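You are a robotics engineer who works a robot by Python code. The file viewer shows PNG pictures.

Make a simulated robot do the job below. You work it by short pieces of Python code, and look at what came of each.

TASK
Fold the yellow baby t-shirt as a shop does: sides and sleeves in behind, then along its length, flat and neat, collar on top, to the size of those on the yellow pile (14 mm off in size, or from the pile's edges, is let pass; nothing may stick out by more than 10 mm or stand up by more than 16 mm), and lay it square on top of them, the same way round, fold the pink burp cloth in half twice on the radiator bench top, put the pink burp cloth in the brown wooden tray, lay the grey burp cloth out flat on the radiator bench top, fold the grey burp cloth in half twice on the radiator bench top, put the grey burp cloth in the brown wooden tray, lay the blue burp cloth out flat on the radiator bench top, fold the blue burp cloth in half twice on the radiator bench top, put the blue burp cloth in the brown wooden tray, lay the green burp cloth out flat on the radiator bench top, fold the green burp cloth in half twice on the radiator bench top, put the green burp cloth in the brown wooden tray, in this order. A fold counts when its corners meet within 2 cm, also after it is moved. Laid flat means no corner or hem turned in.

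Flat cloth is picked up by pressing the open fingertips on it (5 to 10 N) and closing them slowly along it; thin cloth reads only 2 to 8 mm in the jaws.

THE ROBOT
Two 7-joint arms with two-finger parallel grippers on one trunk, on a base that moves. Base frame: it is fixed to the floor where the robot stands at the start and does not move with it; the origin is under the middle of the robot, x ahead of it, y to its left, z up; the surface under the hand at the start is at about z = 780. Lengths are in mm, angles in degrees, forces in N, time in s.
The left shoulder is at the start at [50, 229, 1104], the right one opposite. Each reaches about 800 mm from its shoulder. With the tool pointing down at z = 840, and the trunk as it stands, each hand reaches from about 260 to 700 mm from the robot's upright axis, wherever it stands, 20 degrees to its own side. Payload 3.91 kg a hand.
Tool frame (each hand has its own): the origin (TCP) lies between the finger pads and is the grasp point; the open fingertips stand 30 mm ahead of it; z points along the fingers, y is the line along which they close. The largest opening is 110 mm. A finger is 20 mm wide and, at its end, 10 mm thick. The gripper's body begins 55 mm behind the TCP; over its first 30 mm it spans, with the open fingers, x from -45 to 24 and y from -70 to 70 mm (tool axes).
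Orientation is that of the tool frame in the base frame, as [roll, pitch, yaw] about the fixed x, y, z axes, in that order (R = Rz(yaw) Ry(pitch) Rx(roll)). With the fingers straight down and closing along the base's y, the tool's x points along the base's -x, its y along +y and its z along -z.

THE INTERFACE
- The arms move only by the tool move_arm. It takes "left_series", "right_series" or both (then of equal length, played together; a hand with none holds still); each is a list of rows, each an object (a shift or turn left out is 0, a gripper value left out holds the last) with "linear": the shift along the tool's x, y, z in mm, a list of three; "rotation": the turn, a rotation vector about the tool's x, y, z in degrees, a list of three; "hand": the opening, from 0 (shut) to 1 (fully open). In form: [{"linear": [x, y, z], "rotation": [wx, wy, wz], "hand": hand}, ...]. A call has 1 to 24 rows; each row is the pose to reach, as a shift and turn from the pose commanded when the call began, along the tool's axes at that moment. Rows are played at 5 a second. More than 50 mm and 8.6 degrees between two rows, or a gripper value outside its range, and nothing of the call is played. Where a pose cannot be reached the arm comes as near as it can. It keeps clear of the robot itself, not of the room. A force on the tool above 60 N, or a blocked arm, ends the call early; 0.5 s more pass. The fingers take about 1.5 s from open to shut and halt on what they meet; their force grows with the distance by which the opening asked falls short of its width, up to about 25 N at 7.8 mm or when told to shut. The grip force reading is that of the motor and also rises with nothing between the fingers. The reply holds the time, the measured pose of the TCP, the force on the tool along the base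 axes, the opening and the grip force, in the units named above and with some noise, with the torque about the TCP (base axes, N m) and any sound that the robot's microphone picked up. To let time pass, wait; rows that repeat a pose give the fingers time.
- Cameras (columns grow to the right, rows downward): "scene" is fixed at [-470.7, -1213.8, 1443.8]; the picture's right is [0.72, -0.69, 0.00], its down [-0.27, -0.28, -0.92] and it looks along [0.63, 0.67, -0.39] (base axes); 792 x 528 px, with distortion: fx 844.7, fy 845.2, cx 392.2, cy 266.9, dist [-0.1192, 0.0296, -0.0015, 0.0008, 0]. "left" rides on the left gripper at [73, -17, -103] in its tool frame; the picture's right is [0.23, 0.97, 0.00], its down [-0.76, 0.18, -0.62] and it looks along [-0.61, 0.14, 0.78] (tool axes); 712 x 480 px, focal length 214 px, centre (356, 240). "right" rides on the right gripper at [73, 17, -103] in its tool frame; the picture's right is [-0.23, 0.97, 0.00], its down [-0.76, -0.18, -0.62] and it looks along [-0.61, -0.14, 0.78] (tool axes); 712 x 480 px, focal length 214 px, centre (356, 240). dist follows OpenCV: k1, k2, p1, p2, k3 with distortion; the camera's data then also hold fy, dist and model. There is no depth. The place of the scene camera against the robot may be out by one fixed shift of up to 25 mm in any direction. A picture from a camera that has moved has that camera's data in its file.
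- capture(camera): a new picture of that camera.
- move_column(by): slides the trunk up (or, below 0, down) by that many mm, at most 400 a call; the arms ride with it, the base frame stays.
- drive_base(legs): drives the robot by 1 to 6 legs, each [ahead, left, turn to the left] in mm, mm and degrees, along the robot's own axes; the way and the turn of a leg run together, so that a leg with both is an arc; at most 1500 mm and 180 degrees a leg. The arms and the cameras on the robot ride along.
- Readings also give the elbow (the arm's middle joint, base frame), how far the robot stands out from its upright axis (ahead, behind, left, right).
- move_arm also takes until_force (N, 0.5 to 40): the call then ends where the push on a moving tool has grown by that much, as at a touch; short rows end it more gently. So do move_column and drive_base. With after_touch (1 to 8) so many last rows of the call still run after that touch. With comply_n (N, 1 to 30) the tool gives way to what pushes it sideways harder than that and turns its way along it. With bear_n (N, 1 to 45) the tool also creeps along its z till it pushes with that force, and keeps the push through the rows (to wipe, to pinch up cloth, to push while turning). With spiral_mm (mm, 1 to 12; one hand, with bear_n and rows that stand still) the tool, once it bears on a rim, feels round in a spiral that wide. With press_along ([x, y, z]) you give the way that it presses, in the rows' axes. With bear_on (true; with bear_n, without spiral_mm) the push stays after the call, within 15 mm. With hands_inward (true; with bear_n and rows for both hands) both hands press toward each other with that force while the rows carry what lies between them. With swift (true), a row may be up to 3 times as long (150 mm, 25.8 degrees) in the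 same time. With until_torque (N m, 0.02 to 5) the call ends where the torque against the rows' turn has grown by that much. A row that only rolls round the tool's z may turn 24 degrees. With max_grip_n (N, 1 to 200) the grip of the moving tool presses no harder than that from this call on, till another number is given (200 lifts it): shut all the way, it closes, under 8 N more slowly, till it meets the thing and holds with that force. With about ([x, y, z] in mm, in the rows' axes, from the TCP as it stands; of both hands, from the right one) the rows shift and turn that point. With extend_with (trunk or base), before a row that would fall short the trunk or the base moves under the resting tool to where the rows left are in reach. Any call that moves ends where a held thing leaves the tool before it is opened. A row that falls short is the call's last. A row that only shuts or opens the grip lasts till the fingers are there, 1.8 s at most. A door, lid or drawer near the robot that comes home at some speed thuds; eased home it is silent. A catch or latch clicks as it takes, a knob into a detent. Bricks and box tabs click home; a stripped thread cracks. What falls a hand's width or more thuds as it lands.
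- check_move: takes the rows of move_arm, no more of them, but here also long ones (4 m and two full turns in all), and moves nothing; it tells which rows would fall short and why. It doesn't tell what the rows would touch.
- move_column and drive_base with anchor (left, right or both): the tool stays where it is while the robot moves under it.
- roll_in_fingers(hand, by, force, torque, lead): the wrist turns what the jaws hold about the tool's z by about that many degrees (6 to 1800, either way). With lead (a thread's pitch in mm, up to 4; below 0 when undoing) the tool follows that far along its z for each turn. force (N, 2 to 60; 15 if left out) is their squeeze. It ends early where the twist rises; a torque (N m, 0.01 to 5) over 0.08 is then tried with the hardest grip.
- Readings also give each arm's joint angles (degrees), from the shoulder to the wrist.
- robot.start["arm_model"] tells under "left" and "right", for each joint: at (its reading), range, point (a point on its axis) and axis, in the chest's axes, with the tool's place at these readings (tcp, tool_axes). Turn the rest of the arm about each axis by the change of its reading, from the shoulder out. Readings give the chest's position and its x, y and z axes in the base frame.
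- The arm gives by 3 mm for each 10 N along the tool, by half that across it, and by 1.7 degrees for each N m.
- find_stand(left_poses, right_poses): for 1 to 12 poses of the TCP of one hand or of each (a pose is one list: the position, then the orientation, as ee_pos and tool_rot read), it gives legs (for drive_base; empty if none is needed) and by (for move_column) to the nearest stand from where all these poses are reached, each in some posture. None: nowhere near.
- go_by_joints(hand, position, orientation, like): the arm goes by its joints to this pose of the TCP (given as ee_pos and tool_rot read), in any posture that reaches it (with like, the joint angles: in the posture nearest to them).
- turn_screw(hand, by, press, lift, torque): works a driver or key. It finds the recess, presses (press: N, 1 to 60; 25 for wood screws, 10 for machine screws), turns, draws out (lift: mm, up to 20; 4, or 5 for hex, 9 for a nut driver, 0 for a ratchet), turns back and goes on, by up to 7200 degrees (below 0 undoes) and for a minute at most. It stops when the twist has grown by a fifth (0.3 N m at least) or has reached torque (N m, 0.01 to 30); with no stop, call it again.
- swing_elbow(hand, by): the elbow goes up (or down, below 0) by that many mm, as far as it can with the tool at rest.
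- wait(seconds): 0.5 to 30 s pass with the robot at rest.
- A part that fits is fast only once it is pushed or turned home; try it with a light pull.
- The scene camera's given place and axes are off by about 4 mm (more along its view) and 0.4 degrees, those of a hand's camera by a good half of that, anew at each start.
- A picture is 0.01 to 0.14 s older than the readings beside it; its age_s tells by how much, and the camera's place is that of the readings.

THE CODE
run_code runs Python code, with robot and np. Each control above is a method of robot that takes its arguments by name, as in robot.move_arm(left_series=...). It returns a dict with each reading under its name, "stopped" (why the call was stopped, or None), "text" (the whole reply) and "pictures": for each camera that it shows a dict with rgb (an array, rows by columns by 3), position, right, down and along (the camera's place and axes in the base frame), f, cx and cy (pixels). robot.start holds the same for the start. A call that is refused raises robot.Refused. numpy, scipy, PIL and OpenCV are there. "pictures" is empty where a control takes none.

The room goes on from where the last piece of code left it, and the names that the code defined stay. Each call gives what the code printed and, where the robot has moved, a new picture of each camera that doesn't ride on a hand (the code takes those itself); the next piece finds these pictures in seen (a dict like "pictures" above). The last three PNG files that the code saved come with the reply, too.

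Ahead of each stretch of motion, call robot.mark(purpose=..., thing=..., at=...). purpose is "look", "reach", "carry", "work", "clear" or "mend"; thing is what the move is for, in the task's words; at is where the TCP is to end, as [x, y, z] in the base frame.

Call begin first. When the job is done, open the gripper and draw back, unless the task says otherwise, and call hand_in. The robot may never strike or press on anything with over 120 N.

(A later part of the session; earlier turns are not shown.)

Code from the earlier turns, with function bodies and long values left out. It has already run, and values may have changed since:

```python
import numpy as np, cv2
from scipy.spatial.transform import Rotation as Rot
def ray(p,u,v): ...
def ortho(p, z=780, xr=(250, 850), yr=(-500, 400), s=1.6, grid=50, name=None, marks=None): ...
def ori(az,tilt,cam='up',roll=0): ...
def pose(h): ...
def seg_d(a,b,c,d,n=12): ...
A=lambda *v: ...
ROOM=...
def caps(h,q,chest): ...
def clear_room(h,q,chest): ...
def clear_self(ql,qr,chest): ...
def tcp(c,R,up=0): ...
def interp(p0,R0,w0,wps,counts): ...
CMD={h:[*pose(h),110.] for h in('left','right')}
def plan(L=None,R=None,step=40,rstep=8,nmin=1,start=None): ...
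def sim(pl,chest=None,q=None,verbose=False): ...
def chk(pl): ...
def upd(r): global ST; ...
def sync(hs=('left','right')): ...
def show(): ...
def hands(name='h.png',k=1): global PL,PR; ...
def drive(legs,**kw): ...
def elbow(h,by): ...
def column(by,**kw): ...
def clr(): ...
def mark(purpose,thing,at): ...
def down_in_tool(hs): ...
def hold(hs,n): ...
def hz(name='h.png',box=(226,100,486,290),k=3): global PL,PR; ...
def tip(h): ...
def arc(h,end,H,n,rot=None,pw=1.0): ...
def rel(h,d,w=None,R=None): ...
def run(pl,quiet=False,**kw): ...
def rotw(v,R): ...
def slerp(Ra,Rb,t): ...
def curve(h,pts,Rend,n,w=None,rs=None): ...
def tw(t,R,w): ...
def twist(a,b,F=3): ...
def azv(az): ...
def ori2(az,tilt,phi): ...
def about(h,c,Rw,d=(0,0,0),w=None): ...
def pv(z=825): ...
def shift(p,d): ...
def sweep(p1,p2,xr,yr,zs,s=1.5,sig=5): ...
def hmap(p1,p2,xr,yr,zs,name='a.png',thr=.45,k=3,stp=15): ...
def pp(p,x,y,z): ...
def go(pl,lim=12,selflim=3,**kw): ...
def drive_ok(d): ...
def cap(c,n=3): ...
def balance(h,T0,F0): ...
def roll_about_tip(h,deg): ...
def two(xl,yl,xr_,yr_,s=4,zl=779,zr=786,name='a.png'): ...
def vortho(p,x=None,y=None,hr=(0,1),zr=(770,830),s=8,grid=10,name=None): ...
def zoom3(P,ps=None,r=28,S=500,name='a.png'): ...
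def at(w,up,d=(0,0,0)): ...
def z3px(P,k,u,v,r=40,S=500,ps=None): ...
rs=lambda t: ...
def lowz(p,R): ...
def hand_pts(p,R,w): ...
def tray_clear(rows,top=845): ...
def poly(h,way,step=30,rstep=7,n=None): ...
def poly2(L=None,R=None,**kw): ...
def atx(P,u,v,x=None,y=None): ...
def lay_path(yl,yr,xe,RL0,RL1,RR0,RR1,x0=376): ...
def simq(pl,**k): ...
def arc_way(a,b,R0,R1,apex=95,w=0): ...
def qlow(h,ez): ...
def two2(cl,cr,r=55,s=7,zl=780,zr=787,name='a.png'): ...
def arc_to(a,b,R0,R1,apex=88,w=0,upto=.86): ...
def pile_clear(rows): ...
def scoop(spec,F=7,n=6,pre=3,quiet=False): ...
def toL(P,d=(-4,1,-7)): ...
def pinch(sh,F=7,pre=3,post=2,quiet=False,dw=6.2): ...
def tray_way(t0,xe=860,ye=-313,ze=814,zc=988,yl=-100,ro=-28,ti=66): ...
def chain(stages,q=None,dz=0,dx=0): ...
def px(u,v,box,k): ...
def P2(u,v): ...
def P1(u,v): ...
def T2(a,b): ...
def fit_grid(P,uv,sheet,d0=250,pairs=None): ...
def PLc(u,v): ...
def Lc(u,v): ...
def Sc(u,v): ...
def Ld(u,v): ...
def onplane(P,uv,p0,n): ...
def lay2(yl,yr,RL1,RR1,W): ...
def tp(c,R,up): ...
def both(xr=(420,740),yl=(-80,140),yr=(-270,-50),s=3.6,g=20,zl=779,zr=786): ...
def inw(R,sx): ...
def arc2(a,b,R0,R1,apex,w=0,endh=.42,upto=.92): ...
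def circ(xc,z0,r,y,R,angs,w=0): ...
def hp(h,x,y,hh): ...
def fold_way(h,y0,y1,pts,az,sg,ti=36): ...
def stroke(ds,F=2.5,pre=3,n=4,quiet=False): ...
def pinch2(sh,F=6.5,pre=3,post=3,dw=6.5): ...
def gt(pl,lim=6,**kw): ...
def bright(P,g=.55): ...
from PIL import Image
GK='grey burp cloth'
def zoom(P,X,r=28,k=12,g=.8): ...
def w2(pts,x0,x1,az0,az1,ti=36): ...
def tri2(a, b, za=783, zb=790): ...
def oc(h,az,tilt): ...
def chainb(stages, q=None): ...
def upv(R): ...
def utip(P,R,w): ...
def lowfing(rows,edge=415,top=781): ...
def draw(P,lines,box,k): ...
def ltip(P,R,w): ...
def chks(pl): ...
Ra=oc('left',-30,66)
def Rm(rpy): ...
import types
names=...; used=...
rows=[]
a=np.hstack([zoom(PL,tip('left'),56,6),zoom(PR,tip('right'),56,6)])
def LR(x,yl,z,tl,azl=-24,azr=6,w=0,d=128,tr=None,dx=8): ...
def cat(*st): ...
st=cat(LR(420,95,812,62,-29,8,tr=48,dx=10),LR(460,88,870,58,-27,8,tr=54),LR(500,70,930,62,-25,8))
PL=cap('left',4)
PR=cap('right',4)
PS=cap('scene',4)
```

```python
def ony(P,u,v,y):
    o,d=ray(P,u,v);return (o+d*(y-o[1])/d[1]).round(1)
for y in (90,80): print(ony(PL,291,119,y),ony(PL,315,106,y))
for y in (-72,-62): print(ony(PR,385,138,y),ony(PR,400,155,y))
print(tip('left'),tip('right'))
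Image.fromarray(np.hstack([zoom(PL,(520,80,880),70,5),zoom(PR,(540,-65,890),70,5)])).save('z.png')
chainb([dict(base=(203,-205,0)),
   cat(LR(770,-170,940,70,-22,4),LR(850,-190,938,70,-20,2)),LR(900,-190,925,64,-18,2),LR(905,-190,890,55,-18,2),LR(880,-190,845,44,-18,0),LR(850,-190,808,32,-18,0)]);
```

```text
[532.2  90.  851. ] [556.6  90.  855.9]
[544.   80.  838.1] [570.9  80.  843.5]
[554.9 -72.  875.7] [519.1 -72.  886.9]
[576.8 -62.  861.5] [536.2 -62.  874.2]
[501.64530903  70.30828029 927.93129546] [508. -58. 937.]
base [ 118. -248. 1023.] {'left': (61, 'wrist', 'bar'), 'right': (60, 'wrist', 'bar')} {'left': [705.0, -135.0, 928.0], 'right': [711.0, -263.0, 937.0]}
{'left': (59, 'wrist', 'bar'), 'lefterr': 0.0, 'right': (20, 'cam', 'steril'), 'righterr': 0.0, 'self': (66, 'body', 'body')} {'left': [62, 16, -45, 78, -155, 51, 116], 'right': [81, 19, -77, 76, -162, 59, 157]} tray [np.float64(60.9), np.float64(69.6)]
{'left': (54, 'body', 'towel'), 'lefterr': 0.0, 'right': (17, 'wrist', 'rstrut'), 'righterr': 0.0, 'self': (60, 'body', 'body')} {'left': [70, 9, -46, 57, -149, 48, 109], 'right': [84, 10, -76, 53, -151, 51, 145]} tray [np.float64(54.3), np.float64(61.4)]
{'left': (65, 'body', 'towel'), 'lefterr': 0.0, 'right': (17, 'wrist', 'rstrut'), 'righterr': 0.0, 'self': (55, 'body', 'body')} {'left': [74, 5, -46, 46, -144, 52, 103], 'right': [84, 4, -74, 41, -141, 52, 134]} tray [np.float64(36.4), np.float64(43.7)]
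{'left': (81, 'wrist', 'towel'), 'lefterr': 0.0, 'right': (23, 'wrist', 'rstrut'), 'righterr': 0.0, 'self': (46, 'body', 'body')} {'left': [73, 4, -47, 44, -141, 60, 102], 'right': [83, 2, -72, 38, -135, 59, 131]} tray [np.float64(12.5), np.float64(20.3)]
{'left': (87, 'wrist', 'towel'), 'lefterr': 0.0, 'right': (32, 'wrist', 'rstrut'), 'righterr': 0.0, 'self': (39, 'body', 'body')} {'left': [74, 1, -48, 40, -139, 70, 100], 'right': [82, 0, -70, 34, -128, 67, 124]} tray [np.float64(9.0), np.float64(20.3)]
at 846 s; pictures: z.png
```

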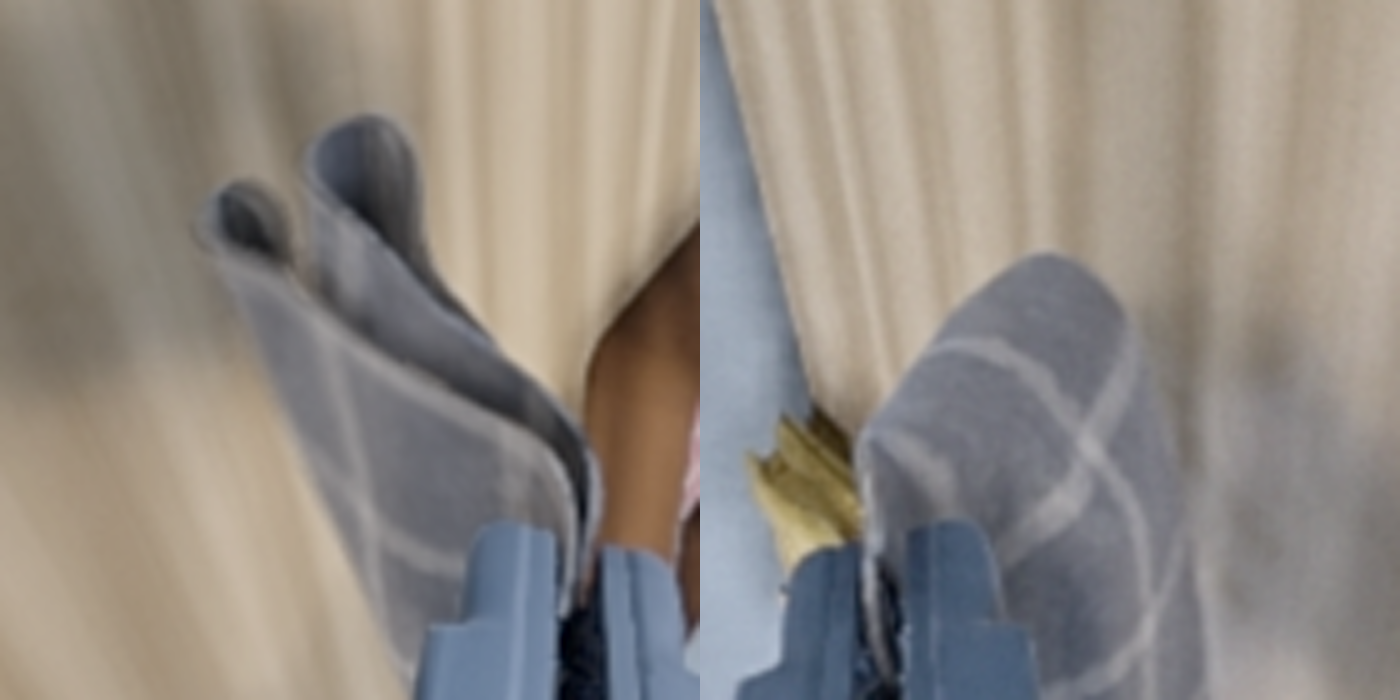

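```python
mark('carry',GK,A(690,-265,951))
drive([[200,-205,0]])
print(tip('left'),tip('right'))
PL=cap('left',3);PR=cap('right',3)
Image.fromarray(np.hstack([PL['rgb'],PR['rgb']])).save('h.png')
```

```text
t 848.0 stopped None base [115.9, -249.2, 0.5] chest [114.6, -249.8, 1022.8]
  left [677.5, -124.7, 942.1] [118.3, 0.2, 65.2] F [-0.4, -0.2, -0.1] w 4.8 g 5.3 elb [375.0, 152.0, 874.8] q [52, 36, -40, 114, -142, 69, 120] err [0. 0. 0.]
  right [681.1, -267.8, 951.1] [-117.8, 0.1, -82.1] F [-0.5, -0.7, 0.6] w 4.8 g 4.6 elb [457.1, -579.0, 978.0] q [80, 23, -76, 107, -155, 82, 162] err [0. 0. 0.]
[ 701.45750111 -135.82460958  927.87744038] [ 707.38221842 -264.12838691  937.1084221 ]
at 849 s; pictures: scene, h.png
```

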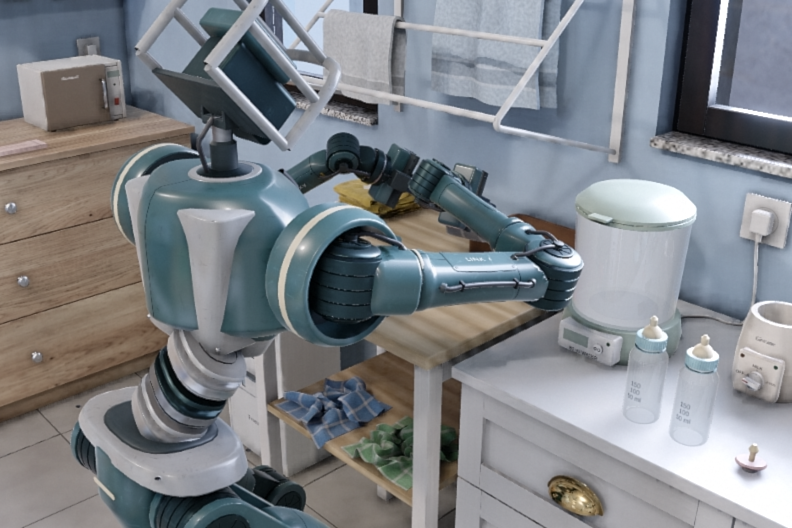

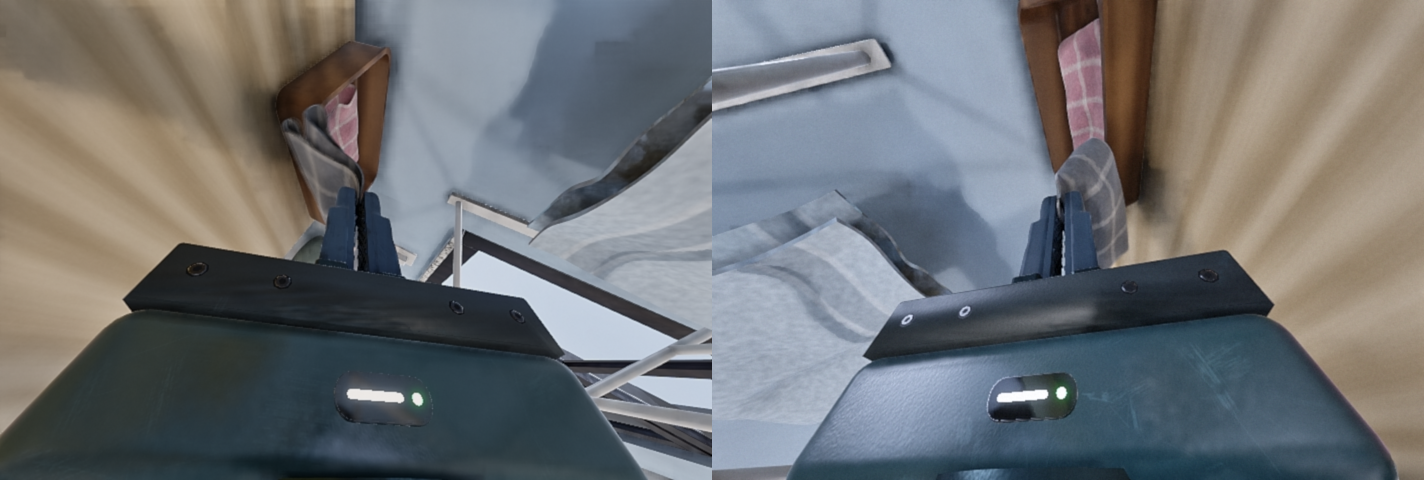

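```python
def seg(a,b,n=12): return [np.array(a,float)+(np.array(b,float)-a)*f for f in np.linspace(0,1,n)]
def rimlines(d):
    o=[(785,-133,845),(973,-133,845),(973,-378,845),(785,-378,845),(785,-133,845)];i=[(797,-143,845),(963,-143,845),(963,-368,845),(797,-368,845),(797,-143,845)]
    L=[]
    for pts,col in((o,(0,255,0)),(i,(255,255,0))):
        for a,b in zip(pts[:-1],pts[1:]): L.append((seg(np.array(a)+d,np.array(b)+d),col))
    L.append((seg((700,-367,1097.5),(955,-367,1025)),(255,0,0)))
    return L
a=draw(PL,rimlines(A(-4,1,-7)),np.array([240,20,500,300]),3.1);b=draw(PR,rimlines(A(0,0,0)),np.array([0,0,480,280]),3.1)
Image.fromarray(a).save('o.png');Image.fromarray(b).save('z.png')
```

```text
at 849 s; pictures: o.png, z.png
```

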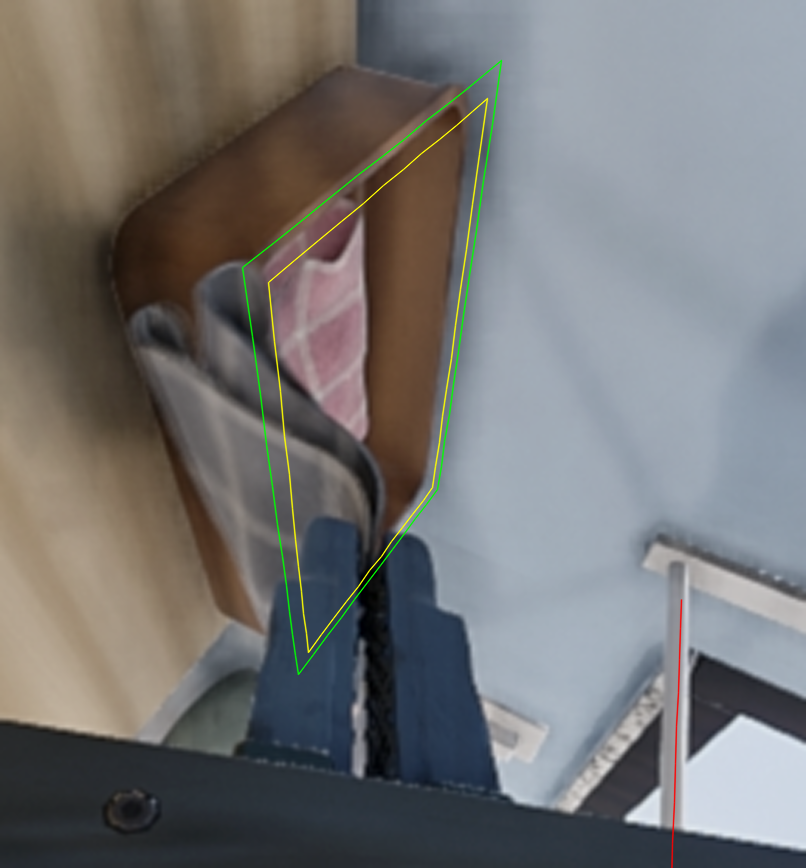

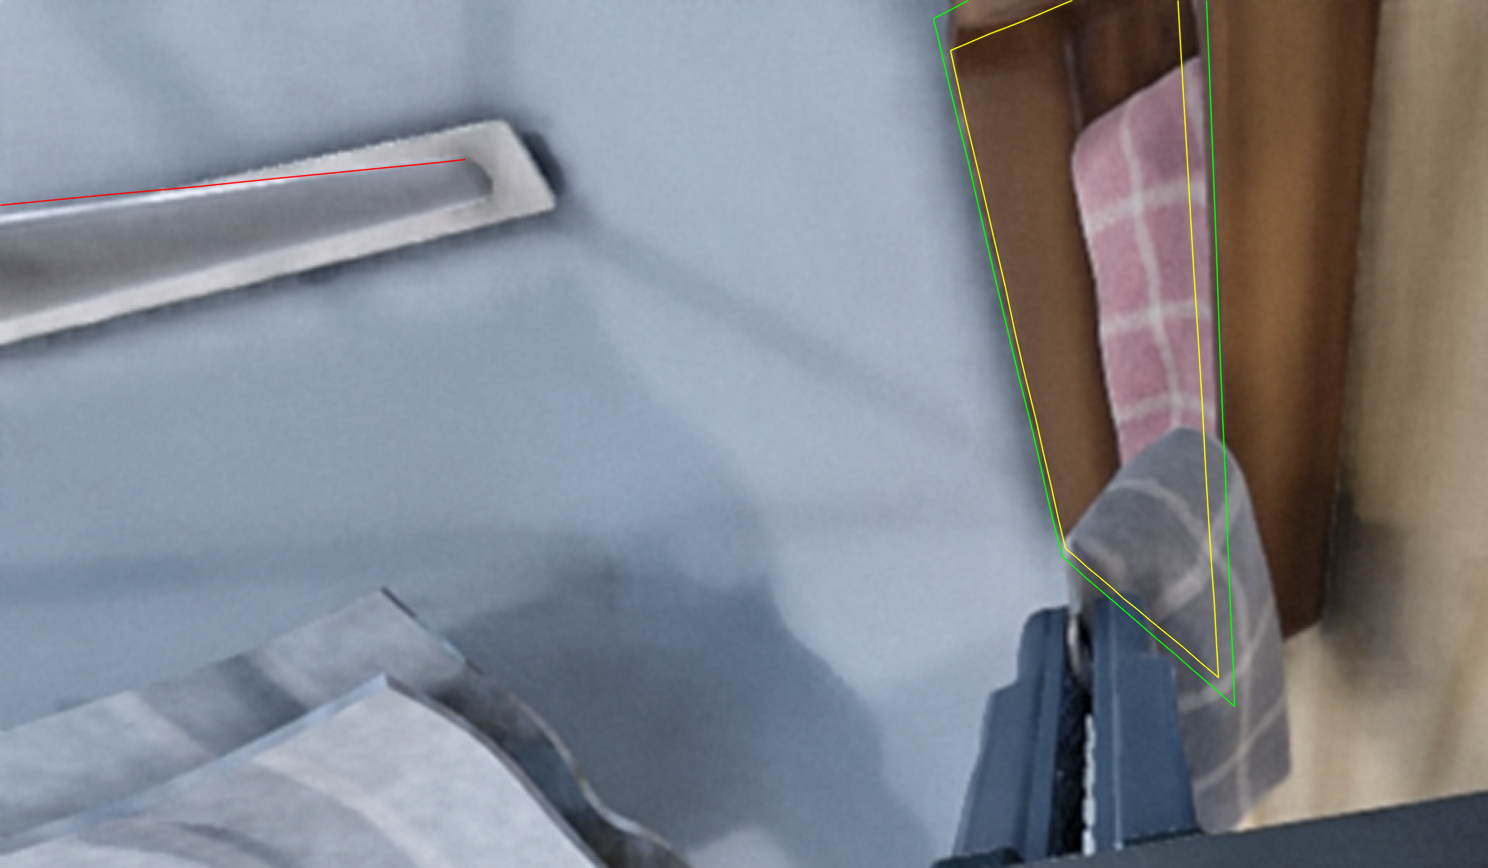

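```python
ROOM['rstrut']=(A(586,-360,1130),A(955,-360,1025),9)
st=cat(LR(760,-160,936,68,-24,4),LR(830,-180,932,70,-22,0),LR(880,-186,908,63,-20,-1))
mark('carry',GK,st['R'][-1][0]-30*st['R'][-1][1][:,2])
pl=poly2(**st,step=22);print(tray_clear(pl['left']))
gt(pl,selflim=20)
PL=cap('left',3);PR=cap('right',3)
Image.fromarray(np.hstack([PL['rgb'],PR['rgb']])).save('h.png')
Image.fromarray(np.hstack([zoom(PL,(915,-175,850),88,4),zoom(PR,(915,-325,857),88,4)])).save('z.png')
```

```text
(np.float64(39.2), 8, [784.0, -136.0, 884.0])
tray (np.float64(46.3), 8, [781.0, -267.0, 891.0])
{'left': (59, 'wrist', 'bar'), 'right': (32, 'cam', 'steril'), 'self': (58, 'body', 'body')}
  reply: ['stops so far: 1']
t 852.2 stopped None base [116.2, -249.5, 0.5] chest [115.3, -249.9, 1023.0]
  left [854.4, -176.9, 921.7] [116.9, -0.2, 69.9] F [0.0, -0.7, -0.1] w 4.8 g 5.9 elb [449.9, 29.0, 915.0] q [67, 12, -45, 63, -148, 49, 108] err [-0.5 -0.   0.1]
  right [861.2, -314.2, 928.4] [-117.1, -0.1, -90.9] F [-0.4, -0.6, 0.7] w 4.8 g 4.6 elb [473.1, -514.9, 984.0] q [82, 11, -75, 59, -155, 57, 150] err [-0.1 -0.7 -0.2]
[(72, 'body', 'towel'), (31, 'body', 'rstrut')] (59, 'body', 'body')
at 853 s; pictures: scene, h.png, z.png
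```

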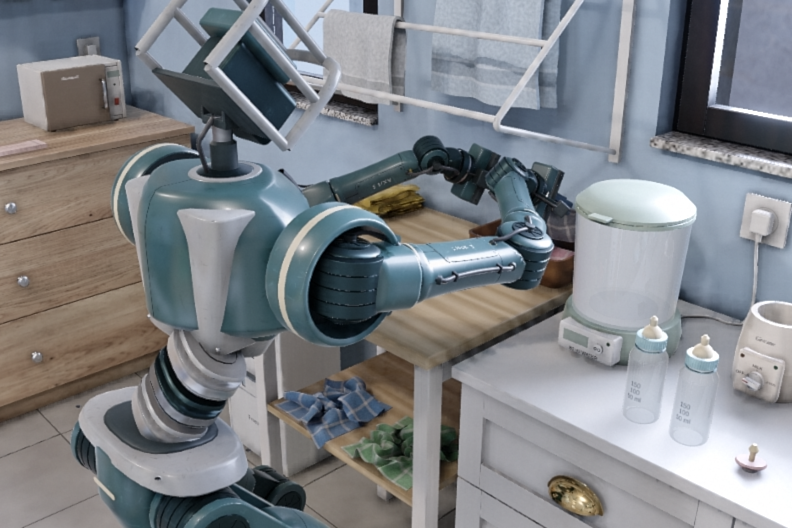

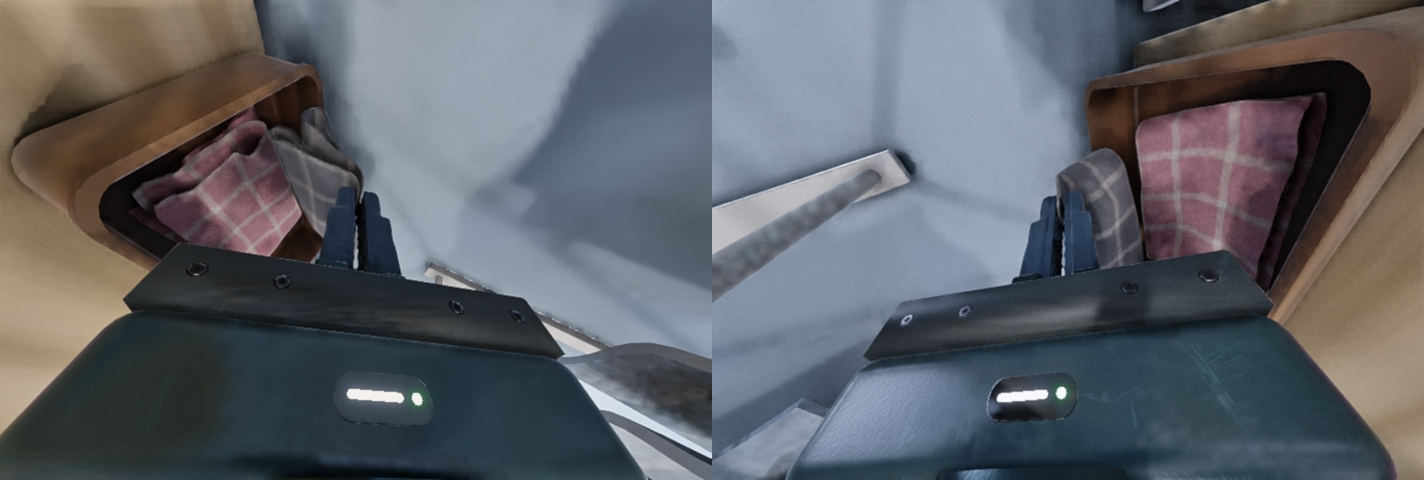

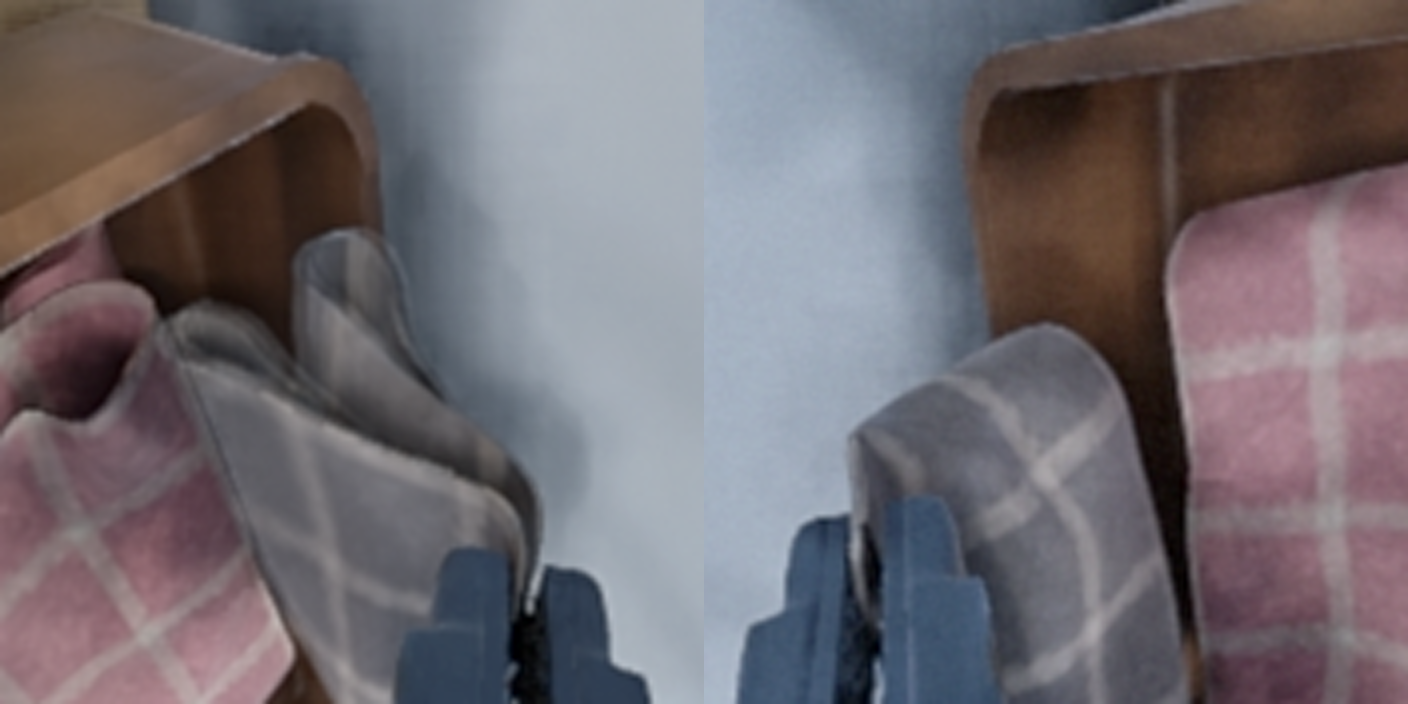

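```python
st=cat(LR(892,-186,893,58,-19,-1),LR(882,-186,866,50,-18,-1),LR(863,-186,837,41,-17,0),LR(851,-186,819,34,-16,0),LR(844,-186,809,30,-16,0))
mark('carry',GK,st['R'][-1][0]-30*st['R'][-1][1][:,2])
pl=poly2(**st,step=13,rstep=5);print(len(pl['left']),tray_clear([(p+A(4,-1,7),R,w) for p,R,w in pl['left']]))
gt(pl,selflim=20)
PL=cap('left',4);PR=cap('right',4)
Image.fromarray(np.hstack([PL['rgb'],PR['rgb']])).save('h.png')
Image.fromarray(np.hstack([zoom(PL,(860,-190,803),116,3),zoom(PR,(870,-315,810),116,3)])).save('z.png')
```

```text
9 (np.float64(13.8), 8, [809.0, -186.0, 852.0])
tray (np.float64(18.1), 8, [811.0, -304.0, 856.0])
{'left': (75, 'body', 'towel'), 'right': (29, 'wrist', 'rstrut'), 'self': (37, 'body', 'body')}
  reply: ['stops so far: 1']
t 855.3 stopped None base [116.2, -249.5, 0.5] chest [115.2, -250.0, 1023.0]
  left [828.3, -182.6, 835.2] [149.9, 0.0, 73.8] F [-0.1, -0.8, 0.5] w 4.8 g 5.6 elb [466.9, -32.0, 955.0] q [75, 0, -49, 38, -138, 72, 102] err [-1.3 -0.7  0.2]
  right [837.0, -314.0, 841.2] [-150.2, 0.0, -90.1] F [0.1, -0.3, 0.0] w 4.8 g 4.5 elb [474.2, -449.0, 990.8] q [83, -2, -68, 30, -128, 69, 123] err [ 0.   0.  -0.8]
[(87, 'wrist', 'towel'), (28, 'wrist', 'rstrut')] (37, 'body', 'body')
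at 855 s; pictures: scene, h.png, z.png
```

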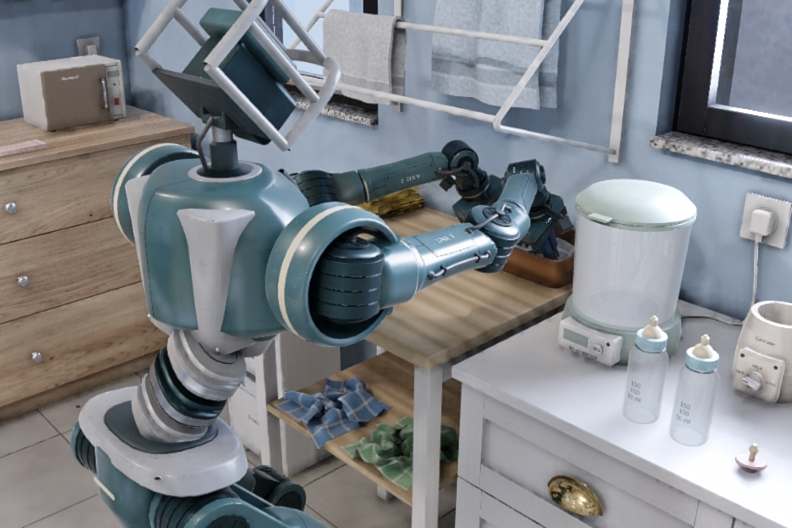

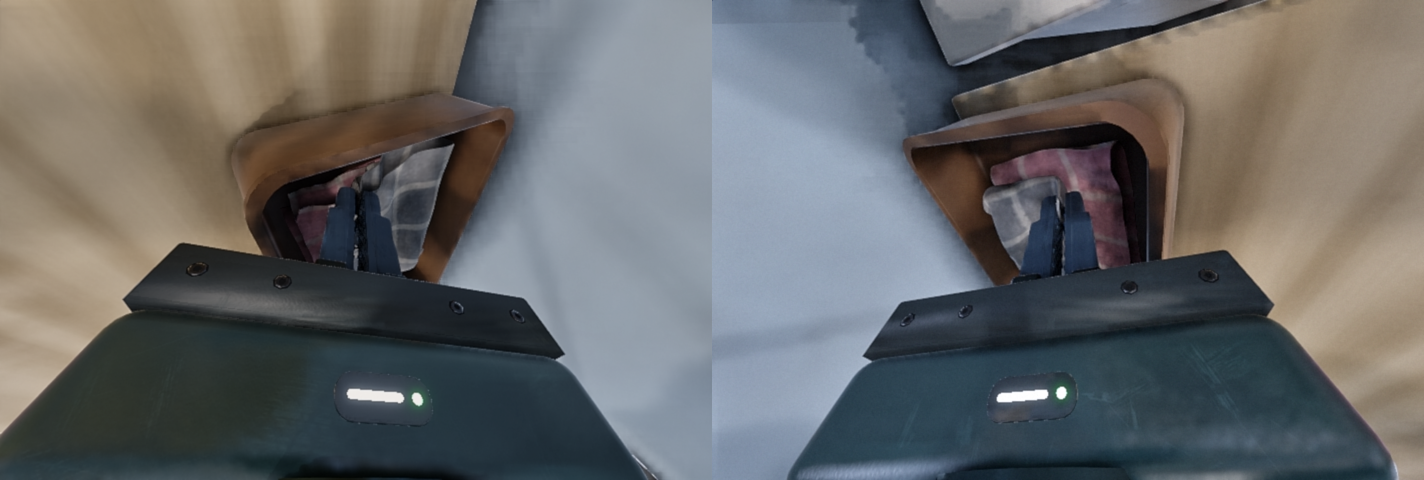

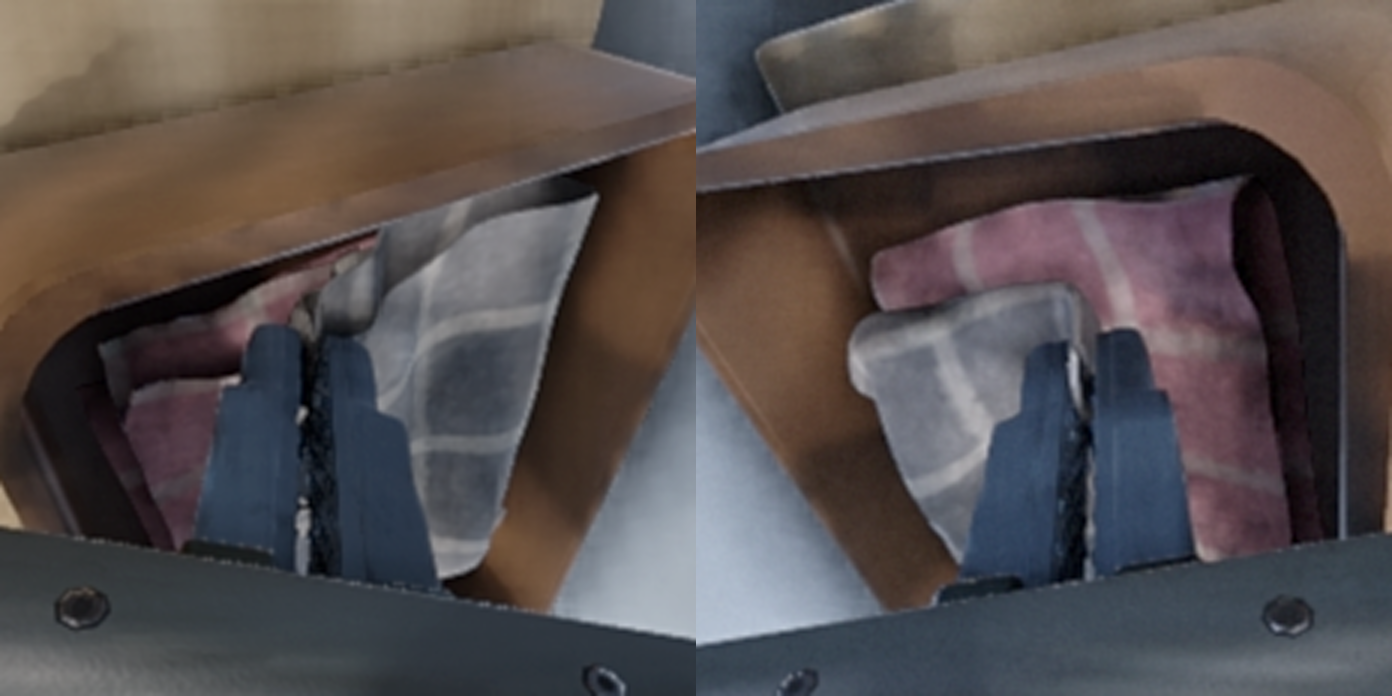

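```python
st=LR(837,-186,809,28,-16,0,dx=10)
pl=poly2(**st,step=5)
for h in pl:
    p,R,w=pl[h][-1];u_=upv(R);z_=R[:,2]
    pl[h]+=[(p+2*u_,R,13),(p+3*u_-4*z_,R,17),(p+3*u_-16*z_,R,17),(p+5*u_-32*z_,R,17),(p+9*u_-50*z_,R,20)]
mark('clear',GK,pl['right'][-1][0])
print(tray_clear([(p+A(4,-1,7),R,w) for p,R,w in pl['left']]))
print(simq(pl)[0])
gt(pl,selflim=20,lim=5) if simq(pl)[0]['right'][0]>=12 else None
```

```text
(np.float64(5.1), 3, [802.0, -186.0, 846.0])
{'left': (60, 'wrist', 'towel', 6), 'lefterr': 0, 'right': (-5, 'fore', 'rstrut', 6), 'righterr': 0, 'self': (35, 'body', 'body', 2)}
at 855 s; pictures: none, as the robot has not moved
```

```python
pl=poly2(**LR(837,-186,809,28,-16,0,dx=10),step=5)
sv={h:list(CMD[h]) for h in CMD}
for h in pl:
    p,R,w=pl[h][-1];u_=upv(R);z_=R[:,2]
    pl[h]+=[(p+2*u_,R,13),(p+4*u_-4*z_,R,17),(p+5*u_-14*z_,R,17)];CMD[h]=list(pl[h][-1])
p2=poly2(**cat(LR(836,-184,838,35,-18,-2,w=17,dx=9),LR(838,-178,862,47,-22,-3,w=24),LR(836,-170,888,58,-26,-3,w=40)),step=16)
for h in pl: CMD[h]=sv[h];pl[h]+=p2[h]
mark('clear',GK,pl['right'][-1][0])
print(tray_clear([(p+A(4,-1,7),R,w) for p,R,w in pl['left']]))
gt(pl,selflim=20,lim=5)
PL=cap('left',8);PR=cap('right',8)
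Image.fromarray(np.hstack([bright(PL,.8)['rgb'],bright(PR,.8)['rgb']])).save('h.png')
Image.fromarray(np.hstack([zoom(PL,(835,-190,800),58,6,.65),zoom(PR,(860,-300,810),116,3,.65)])).save('z.png')
```

```text
(np.float64(5.4), 2, [802.0, -186.0, 847.0])
tray (np.float64(11.4), 2, [807.0, -304.0, 851.0])
{'left': (74, 'wrist', 'towel'), 'right': (15, 'wrist', 'rstrut'), 'self': (35, 'body', 'body')}
  reply: ['stops so far: 1']
t 858.0 stopped None base [116.2, -249.5, 0.5] chest [115.2, -250.1, 1023.7]
  left [811.9, -159.2, 904.2] [122.1, -0.3, 63.9] F [-0.1, -0.3, 0.0] w 39.8 g 0.1 elb [432.9, 66.1, 897.2] q [62, 18, -44, 75, -139, 57, 102] err [-1.2 -0.4  0.3]
  right [819.3, -296.9, 910.3] [-122.0, 0.0, -93.0] F [-0.2, -0.8, 0.6] w 40.0 g 0.2 elb [471.9, -522.1, 982.1] q [82, 12, -78, 68, -153, 67, 156] err [ 0.7 -0.2 -0.6]
[(96, 'body', 'towel'), (45, 'cam', 'steril')] (59, 'body', 'body')
at 858 s; pictures: scene, h.png, z.png
```

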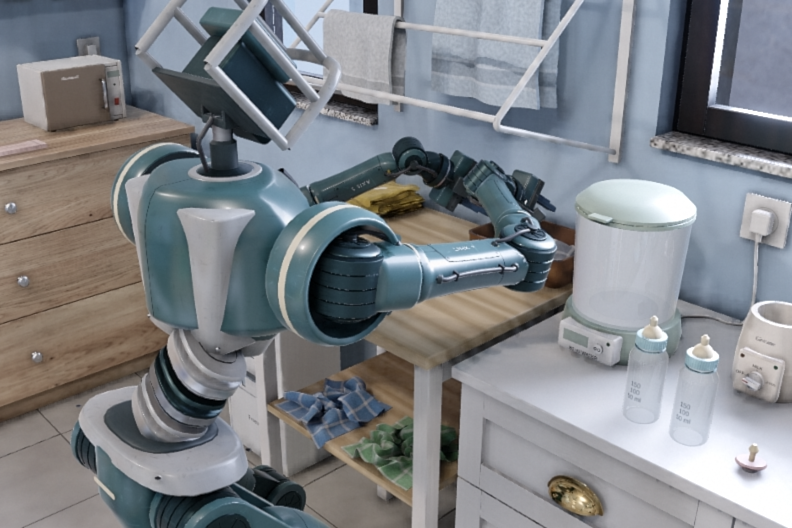

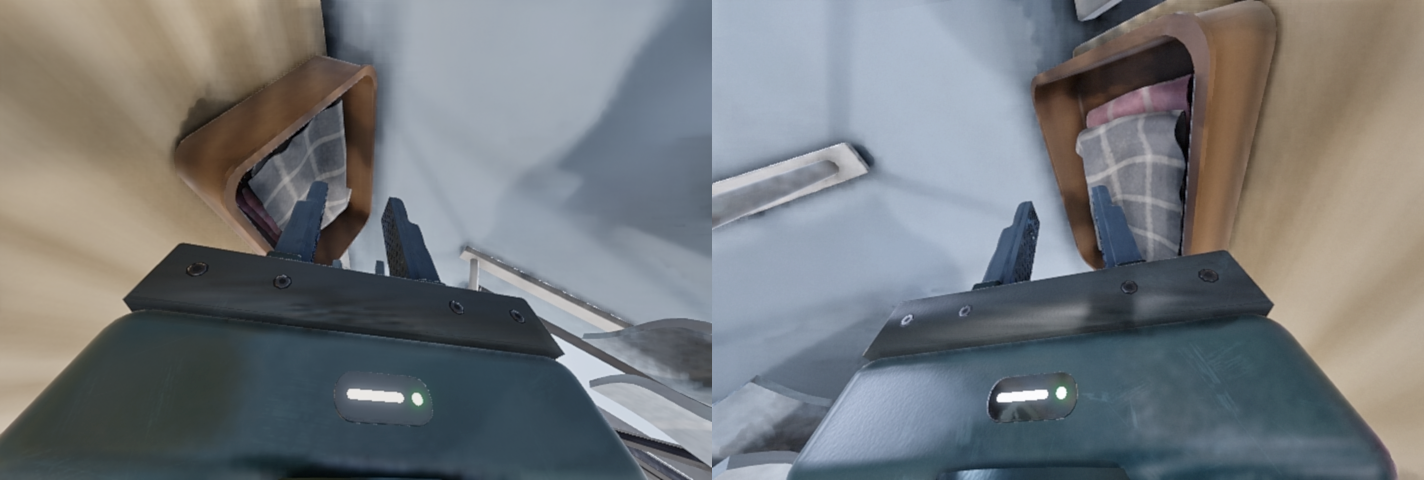

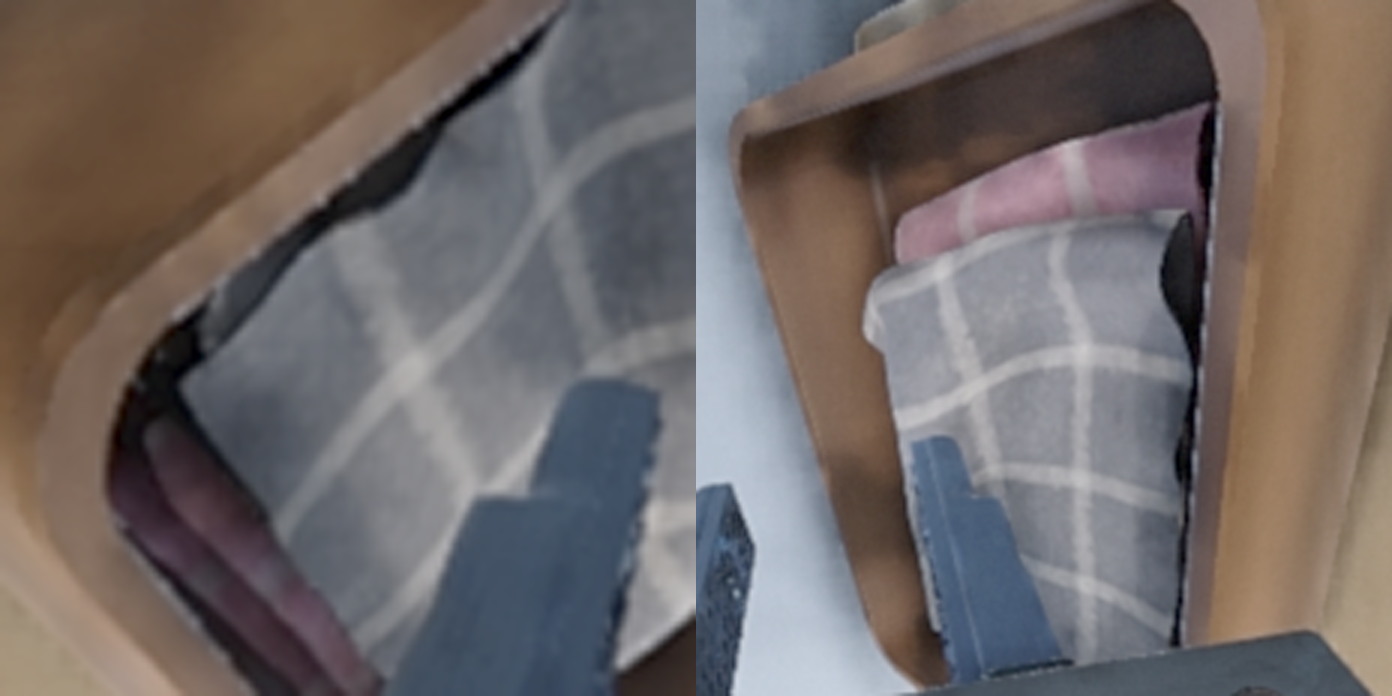

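```python
RLk=oc('left',-24,52)
mark('look',GK,A(862,-232,905)-30*RLk[:,2])
pl=poly2(L=[(A(845,-190,900),oc('left',-25,56),44),(A(862,-236,903),RLk,50)],R=[(A(750,-310,905),oc('right',0,62),40),(A(640,-335,900),ori(4,60,'up',55),40)],step=30)
gt(pl,selflim=20,lim=5)
PL=cap('left',10);print(PL['position'])
a=ortho(bright(PL,.6),800,(785,885),(-240,-140),8,10)
Image.fromarray(np.hstack([a,zoom(PL,(815,-182,800),40,10,.6)])).save('z.png')
ortho(bright(PL,.7),803,(780,970),(-370,-140),4.5,10,'o.png');
```

```text
tray (np.float64(28.5), 0, [798.0, -311.0, 874.0])
{'left': (64, 'body', 'towel'), 'right': (46, 'cam', 'steril'), 'self': (61, 'body', 'body')}
  reply: ['stops so far: 1']
t 860.9 stopped None base [116.2, -249.5, 0.5] chest [115.2, -250.1, 1023.8]
  left [839.6, -227.3, 921.6] [127.9, 0.0, 65.9] F [-0.3, -0.2, -0.3] w 50.0 g 0.0 elb [463.9, -10.0, 943.9] q [73, 4, -47, 56, -142, 60, 103] err [-0.8 -0.9  0.1]
  right [613.4, -337.0, 915.1] [-125.2, -29.6, -66.8] F [-0.2, -0.8, 0.5] w 40.0 g 0.1 elb [426.1, -647.8, 1004.0] q [85, 37, -88, 126, -153, 87, 142] err [-0.7 -0.2  0.1]
[(64, 'body', 'towel'), (92, 'cam', 'steril')] (115, 'fore', 'body')
[ 784.448   -124.3515   973.10175]
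at 861 s; pictures: scene, z.png, o.png
```

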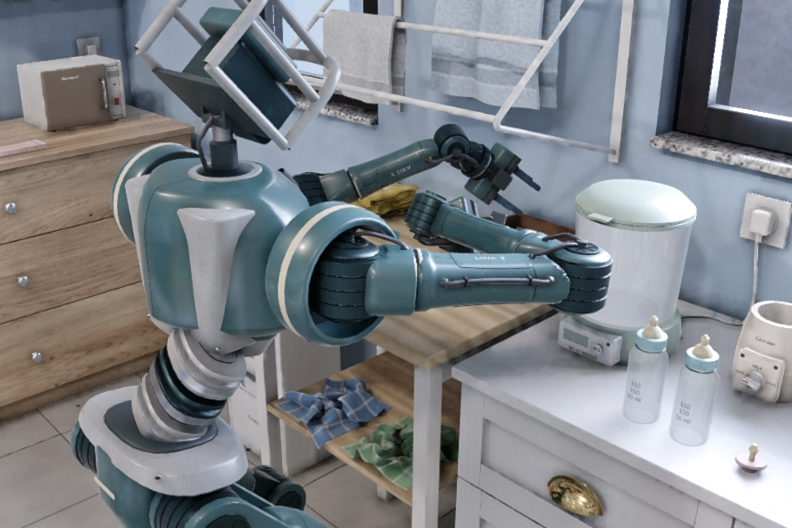

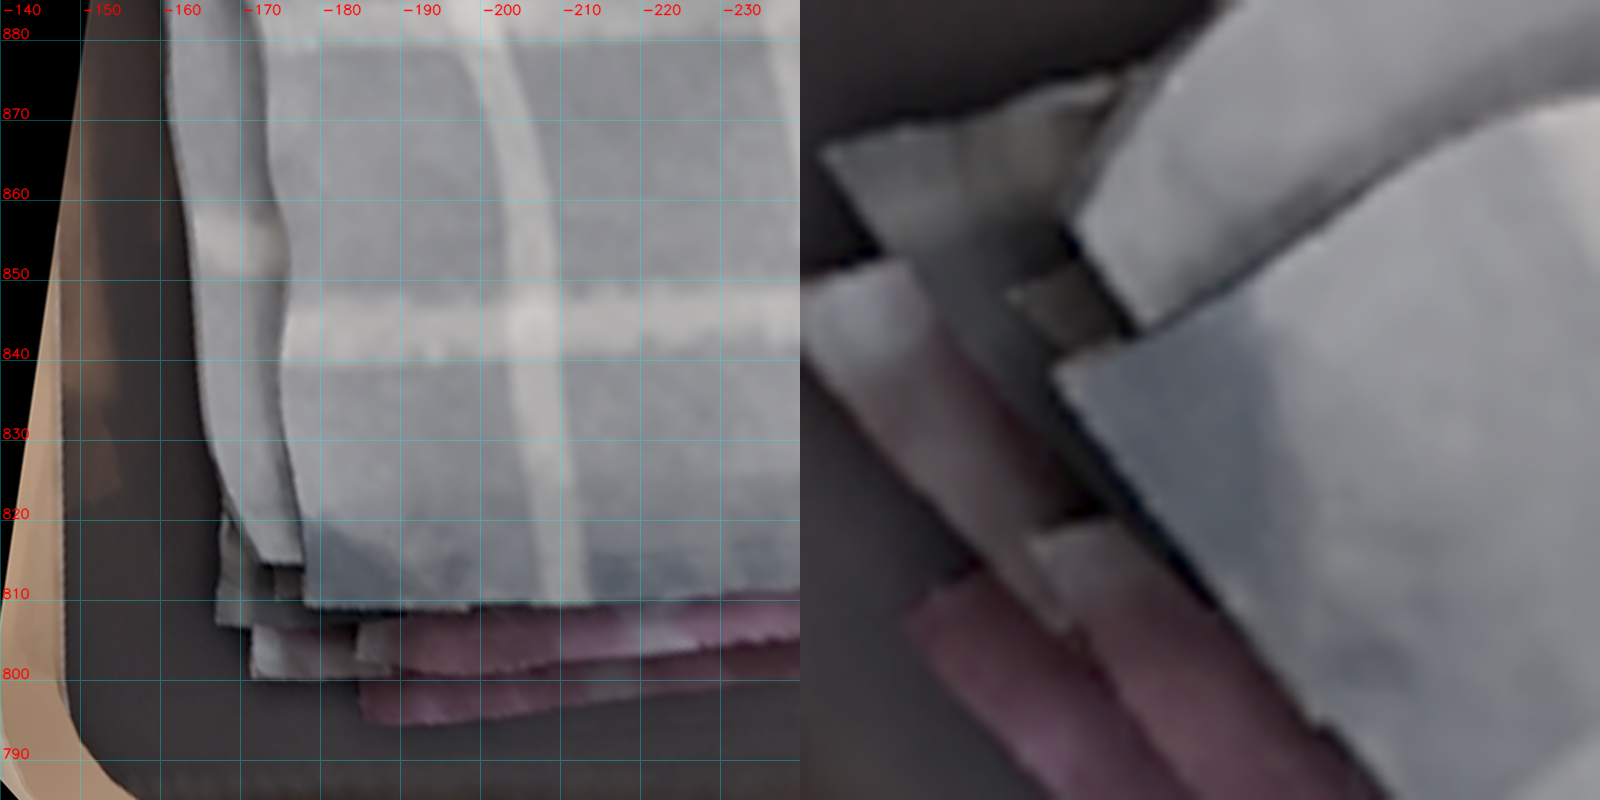

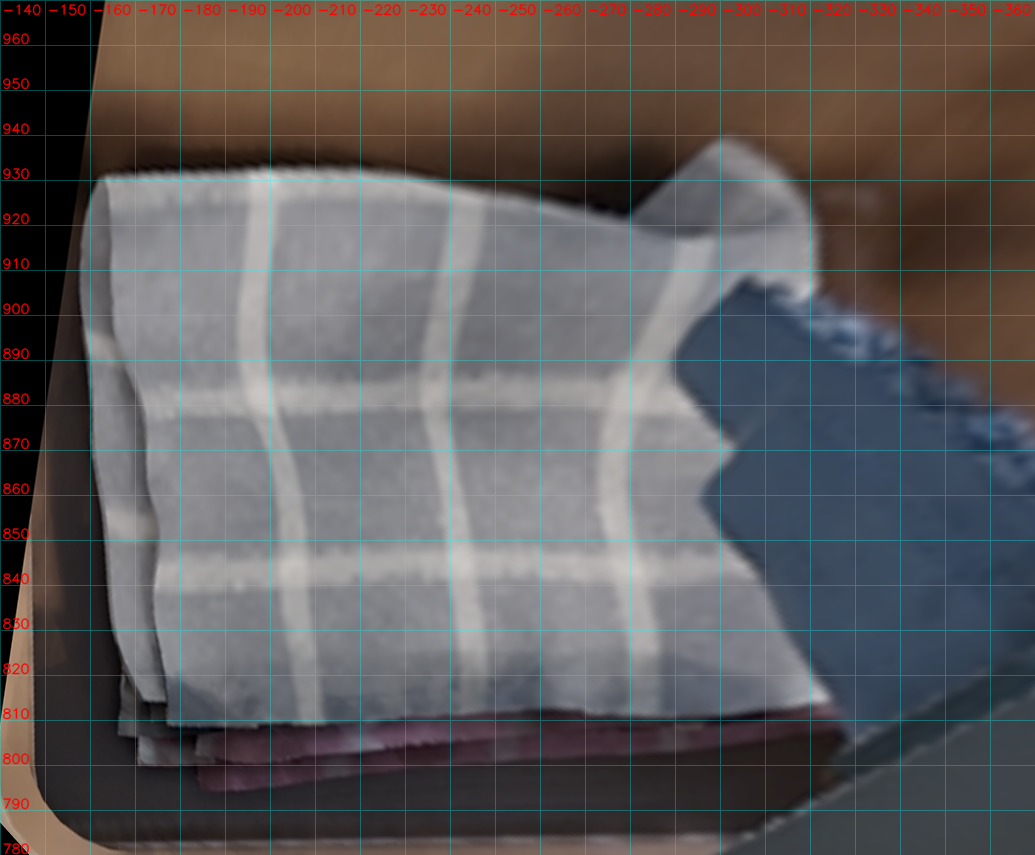

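```python
BK='blue burp cloth'
chainb([dict(base=(-215,235,0))])
mark('reach',BK,CMD['left'][0]+A(-215,235,0))
drive([[-215,235,0]])
PS=cap('scene',6);PL=cap('left',3);PR=cap('right',3)
Image.fromarray(np.hstack([PL['rgb'],PR['rgb']])).save('h.png')
ortho(PS,462,(380,700),(-400,150),2.2,20,'s.png');print(tip('left'),tip('right'))
```

```text
base [-100.  -15. 1024.] {'left': (42, 'wrist', 'bar'), 'right': (119, 'body', 'bar')} {'left': [647.0, -1.0, 903.0], 'right': [425.0, -100.0, 900.0]}
t 863.6 stopped None base [-100.4, -16.7, 0.8] chest [-97.4, -17.2, 1023.9]
  left [627.0, 8.4, 921.3] [127.9, 0.0, 66.1] F [-0.1, -0.4, -0.4] w 50.0 g 0.1 elb [250.2, 224.0, 944.2] q [73, 4, -47, 56, -142, 60, 103] err [0. 0. 0.]
  right [401.7, -102.2, 914.5] [-125.2, -29.5, -66.6] F [-0.2, -0.9, 0.3] w 40.0 g 0.1 elb [215.1, -414.1, 1002.9] q [85, 37, -88, 126, -153, 87, 142] err [0. 0. 0.]
[648.64269737  -1.19072335 902.871444  ] [ 427.58005451 -100.27928676  899.44896551]
at 864 s; pictures: scene, h.png, s.png
```

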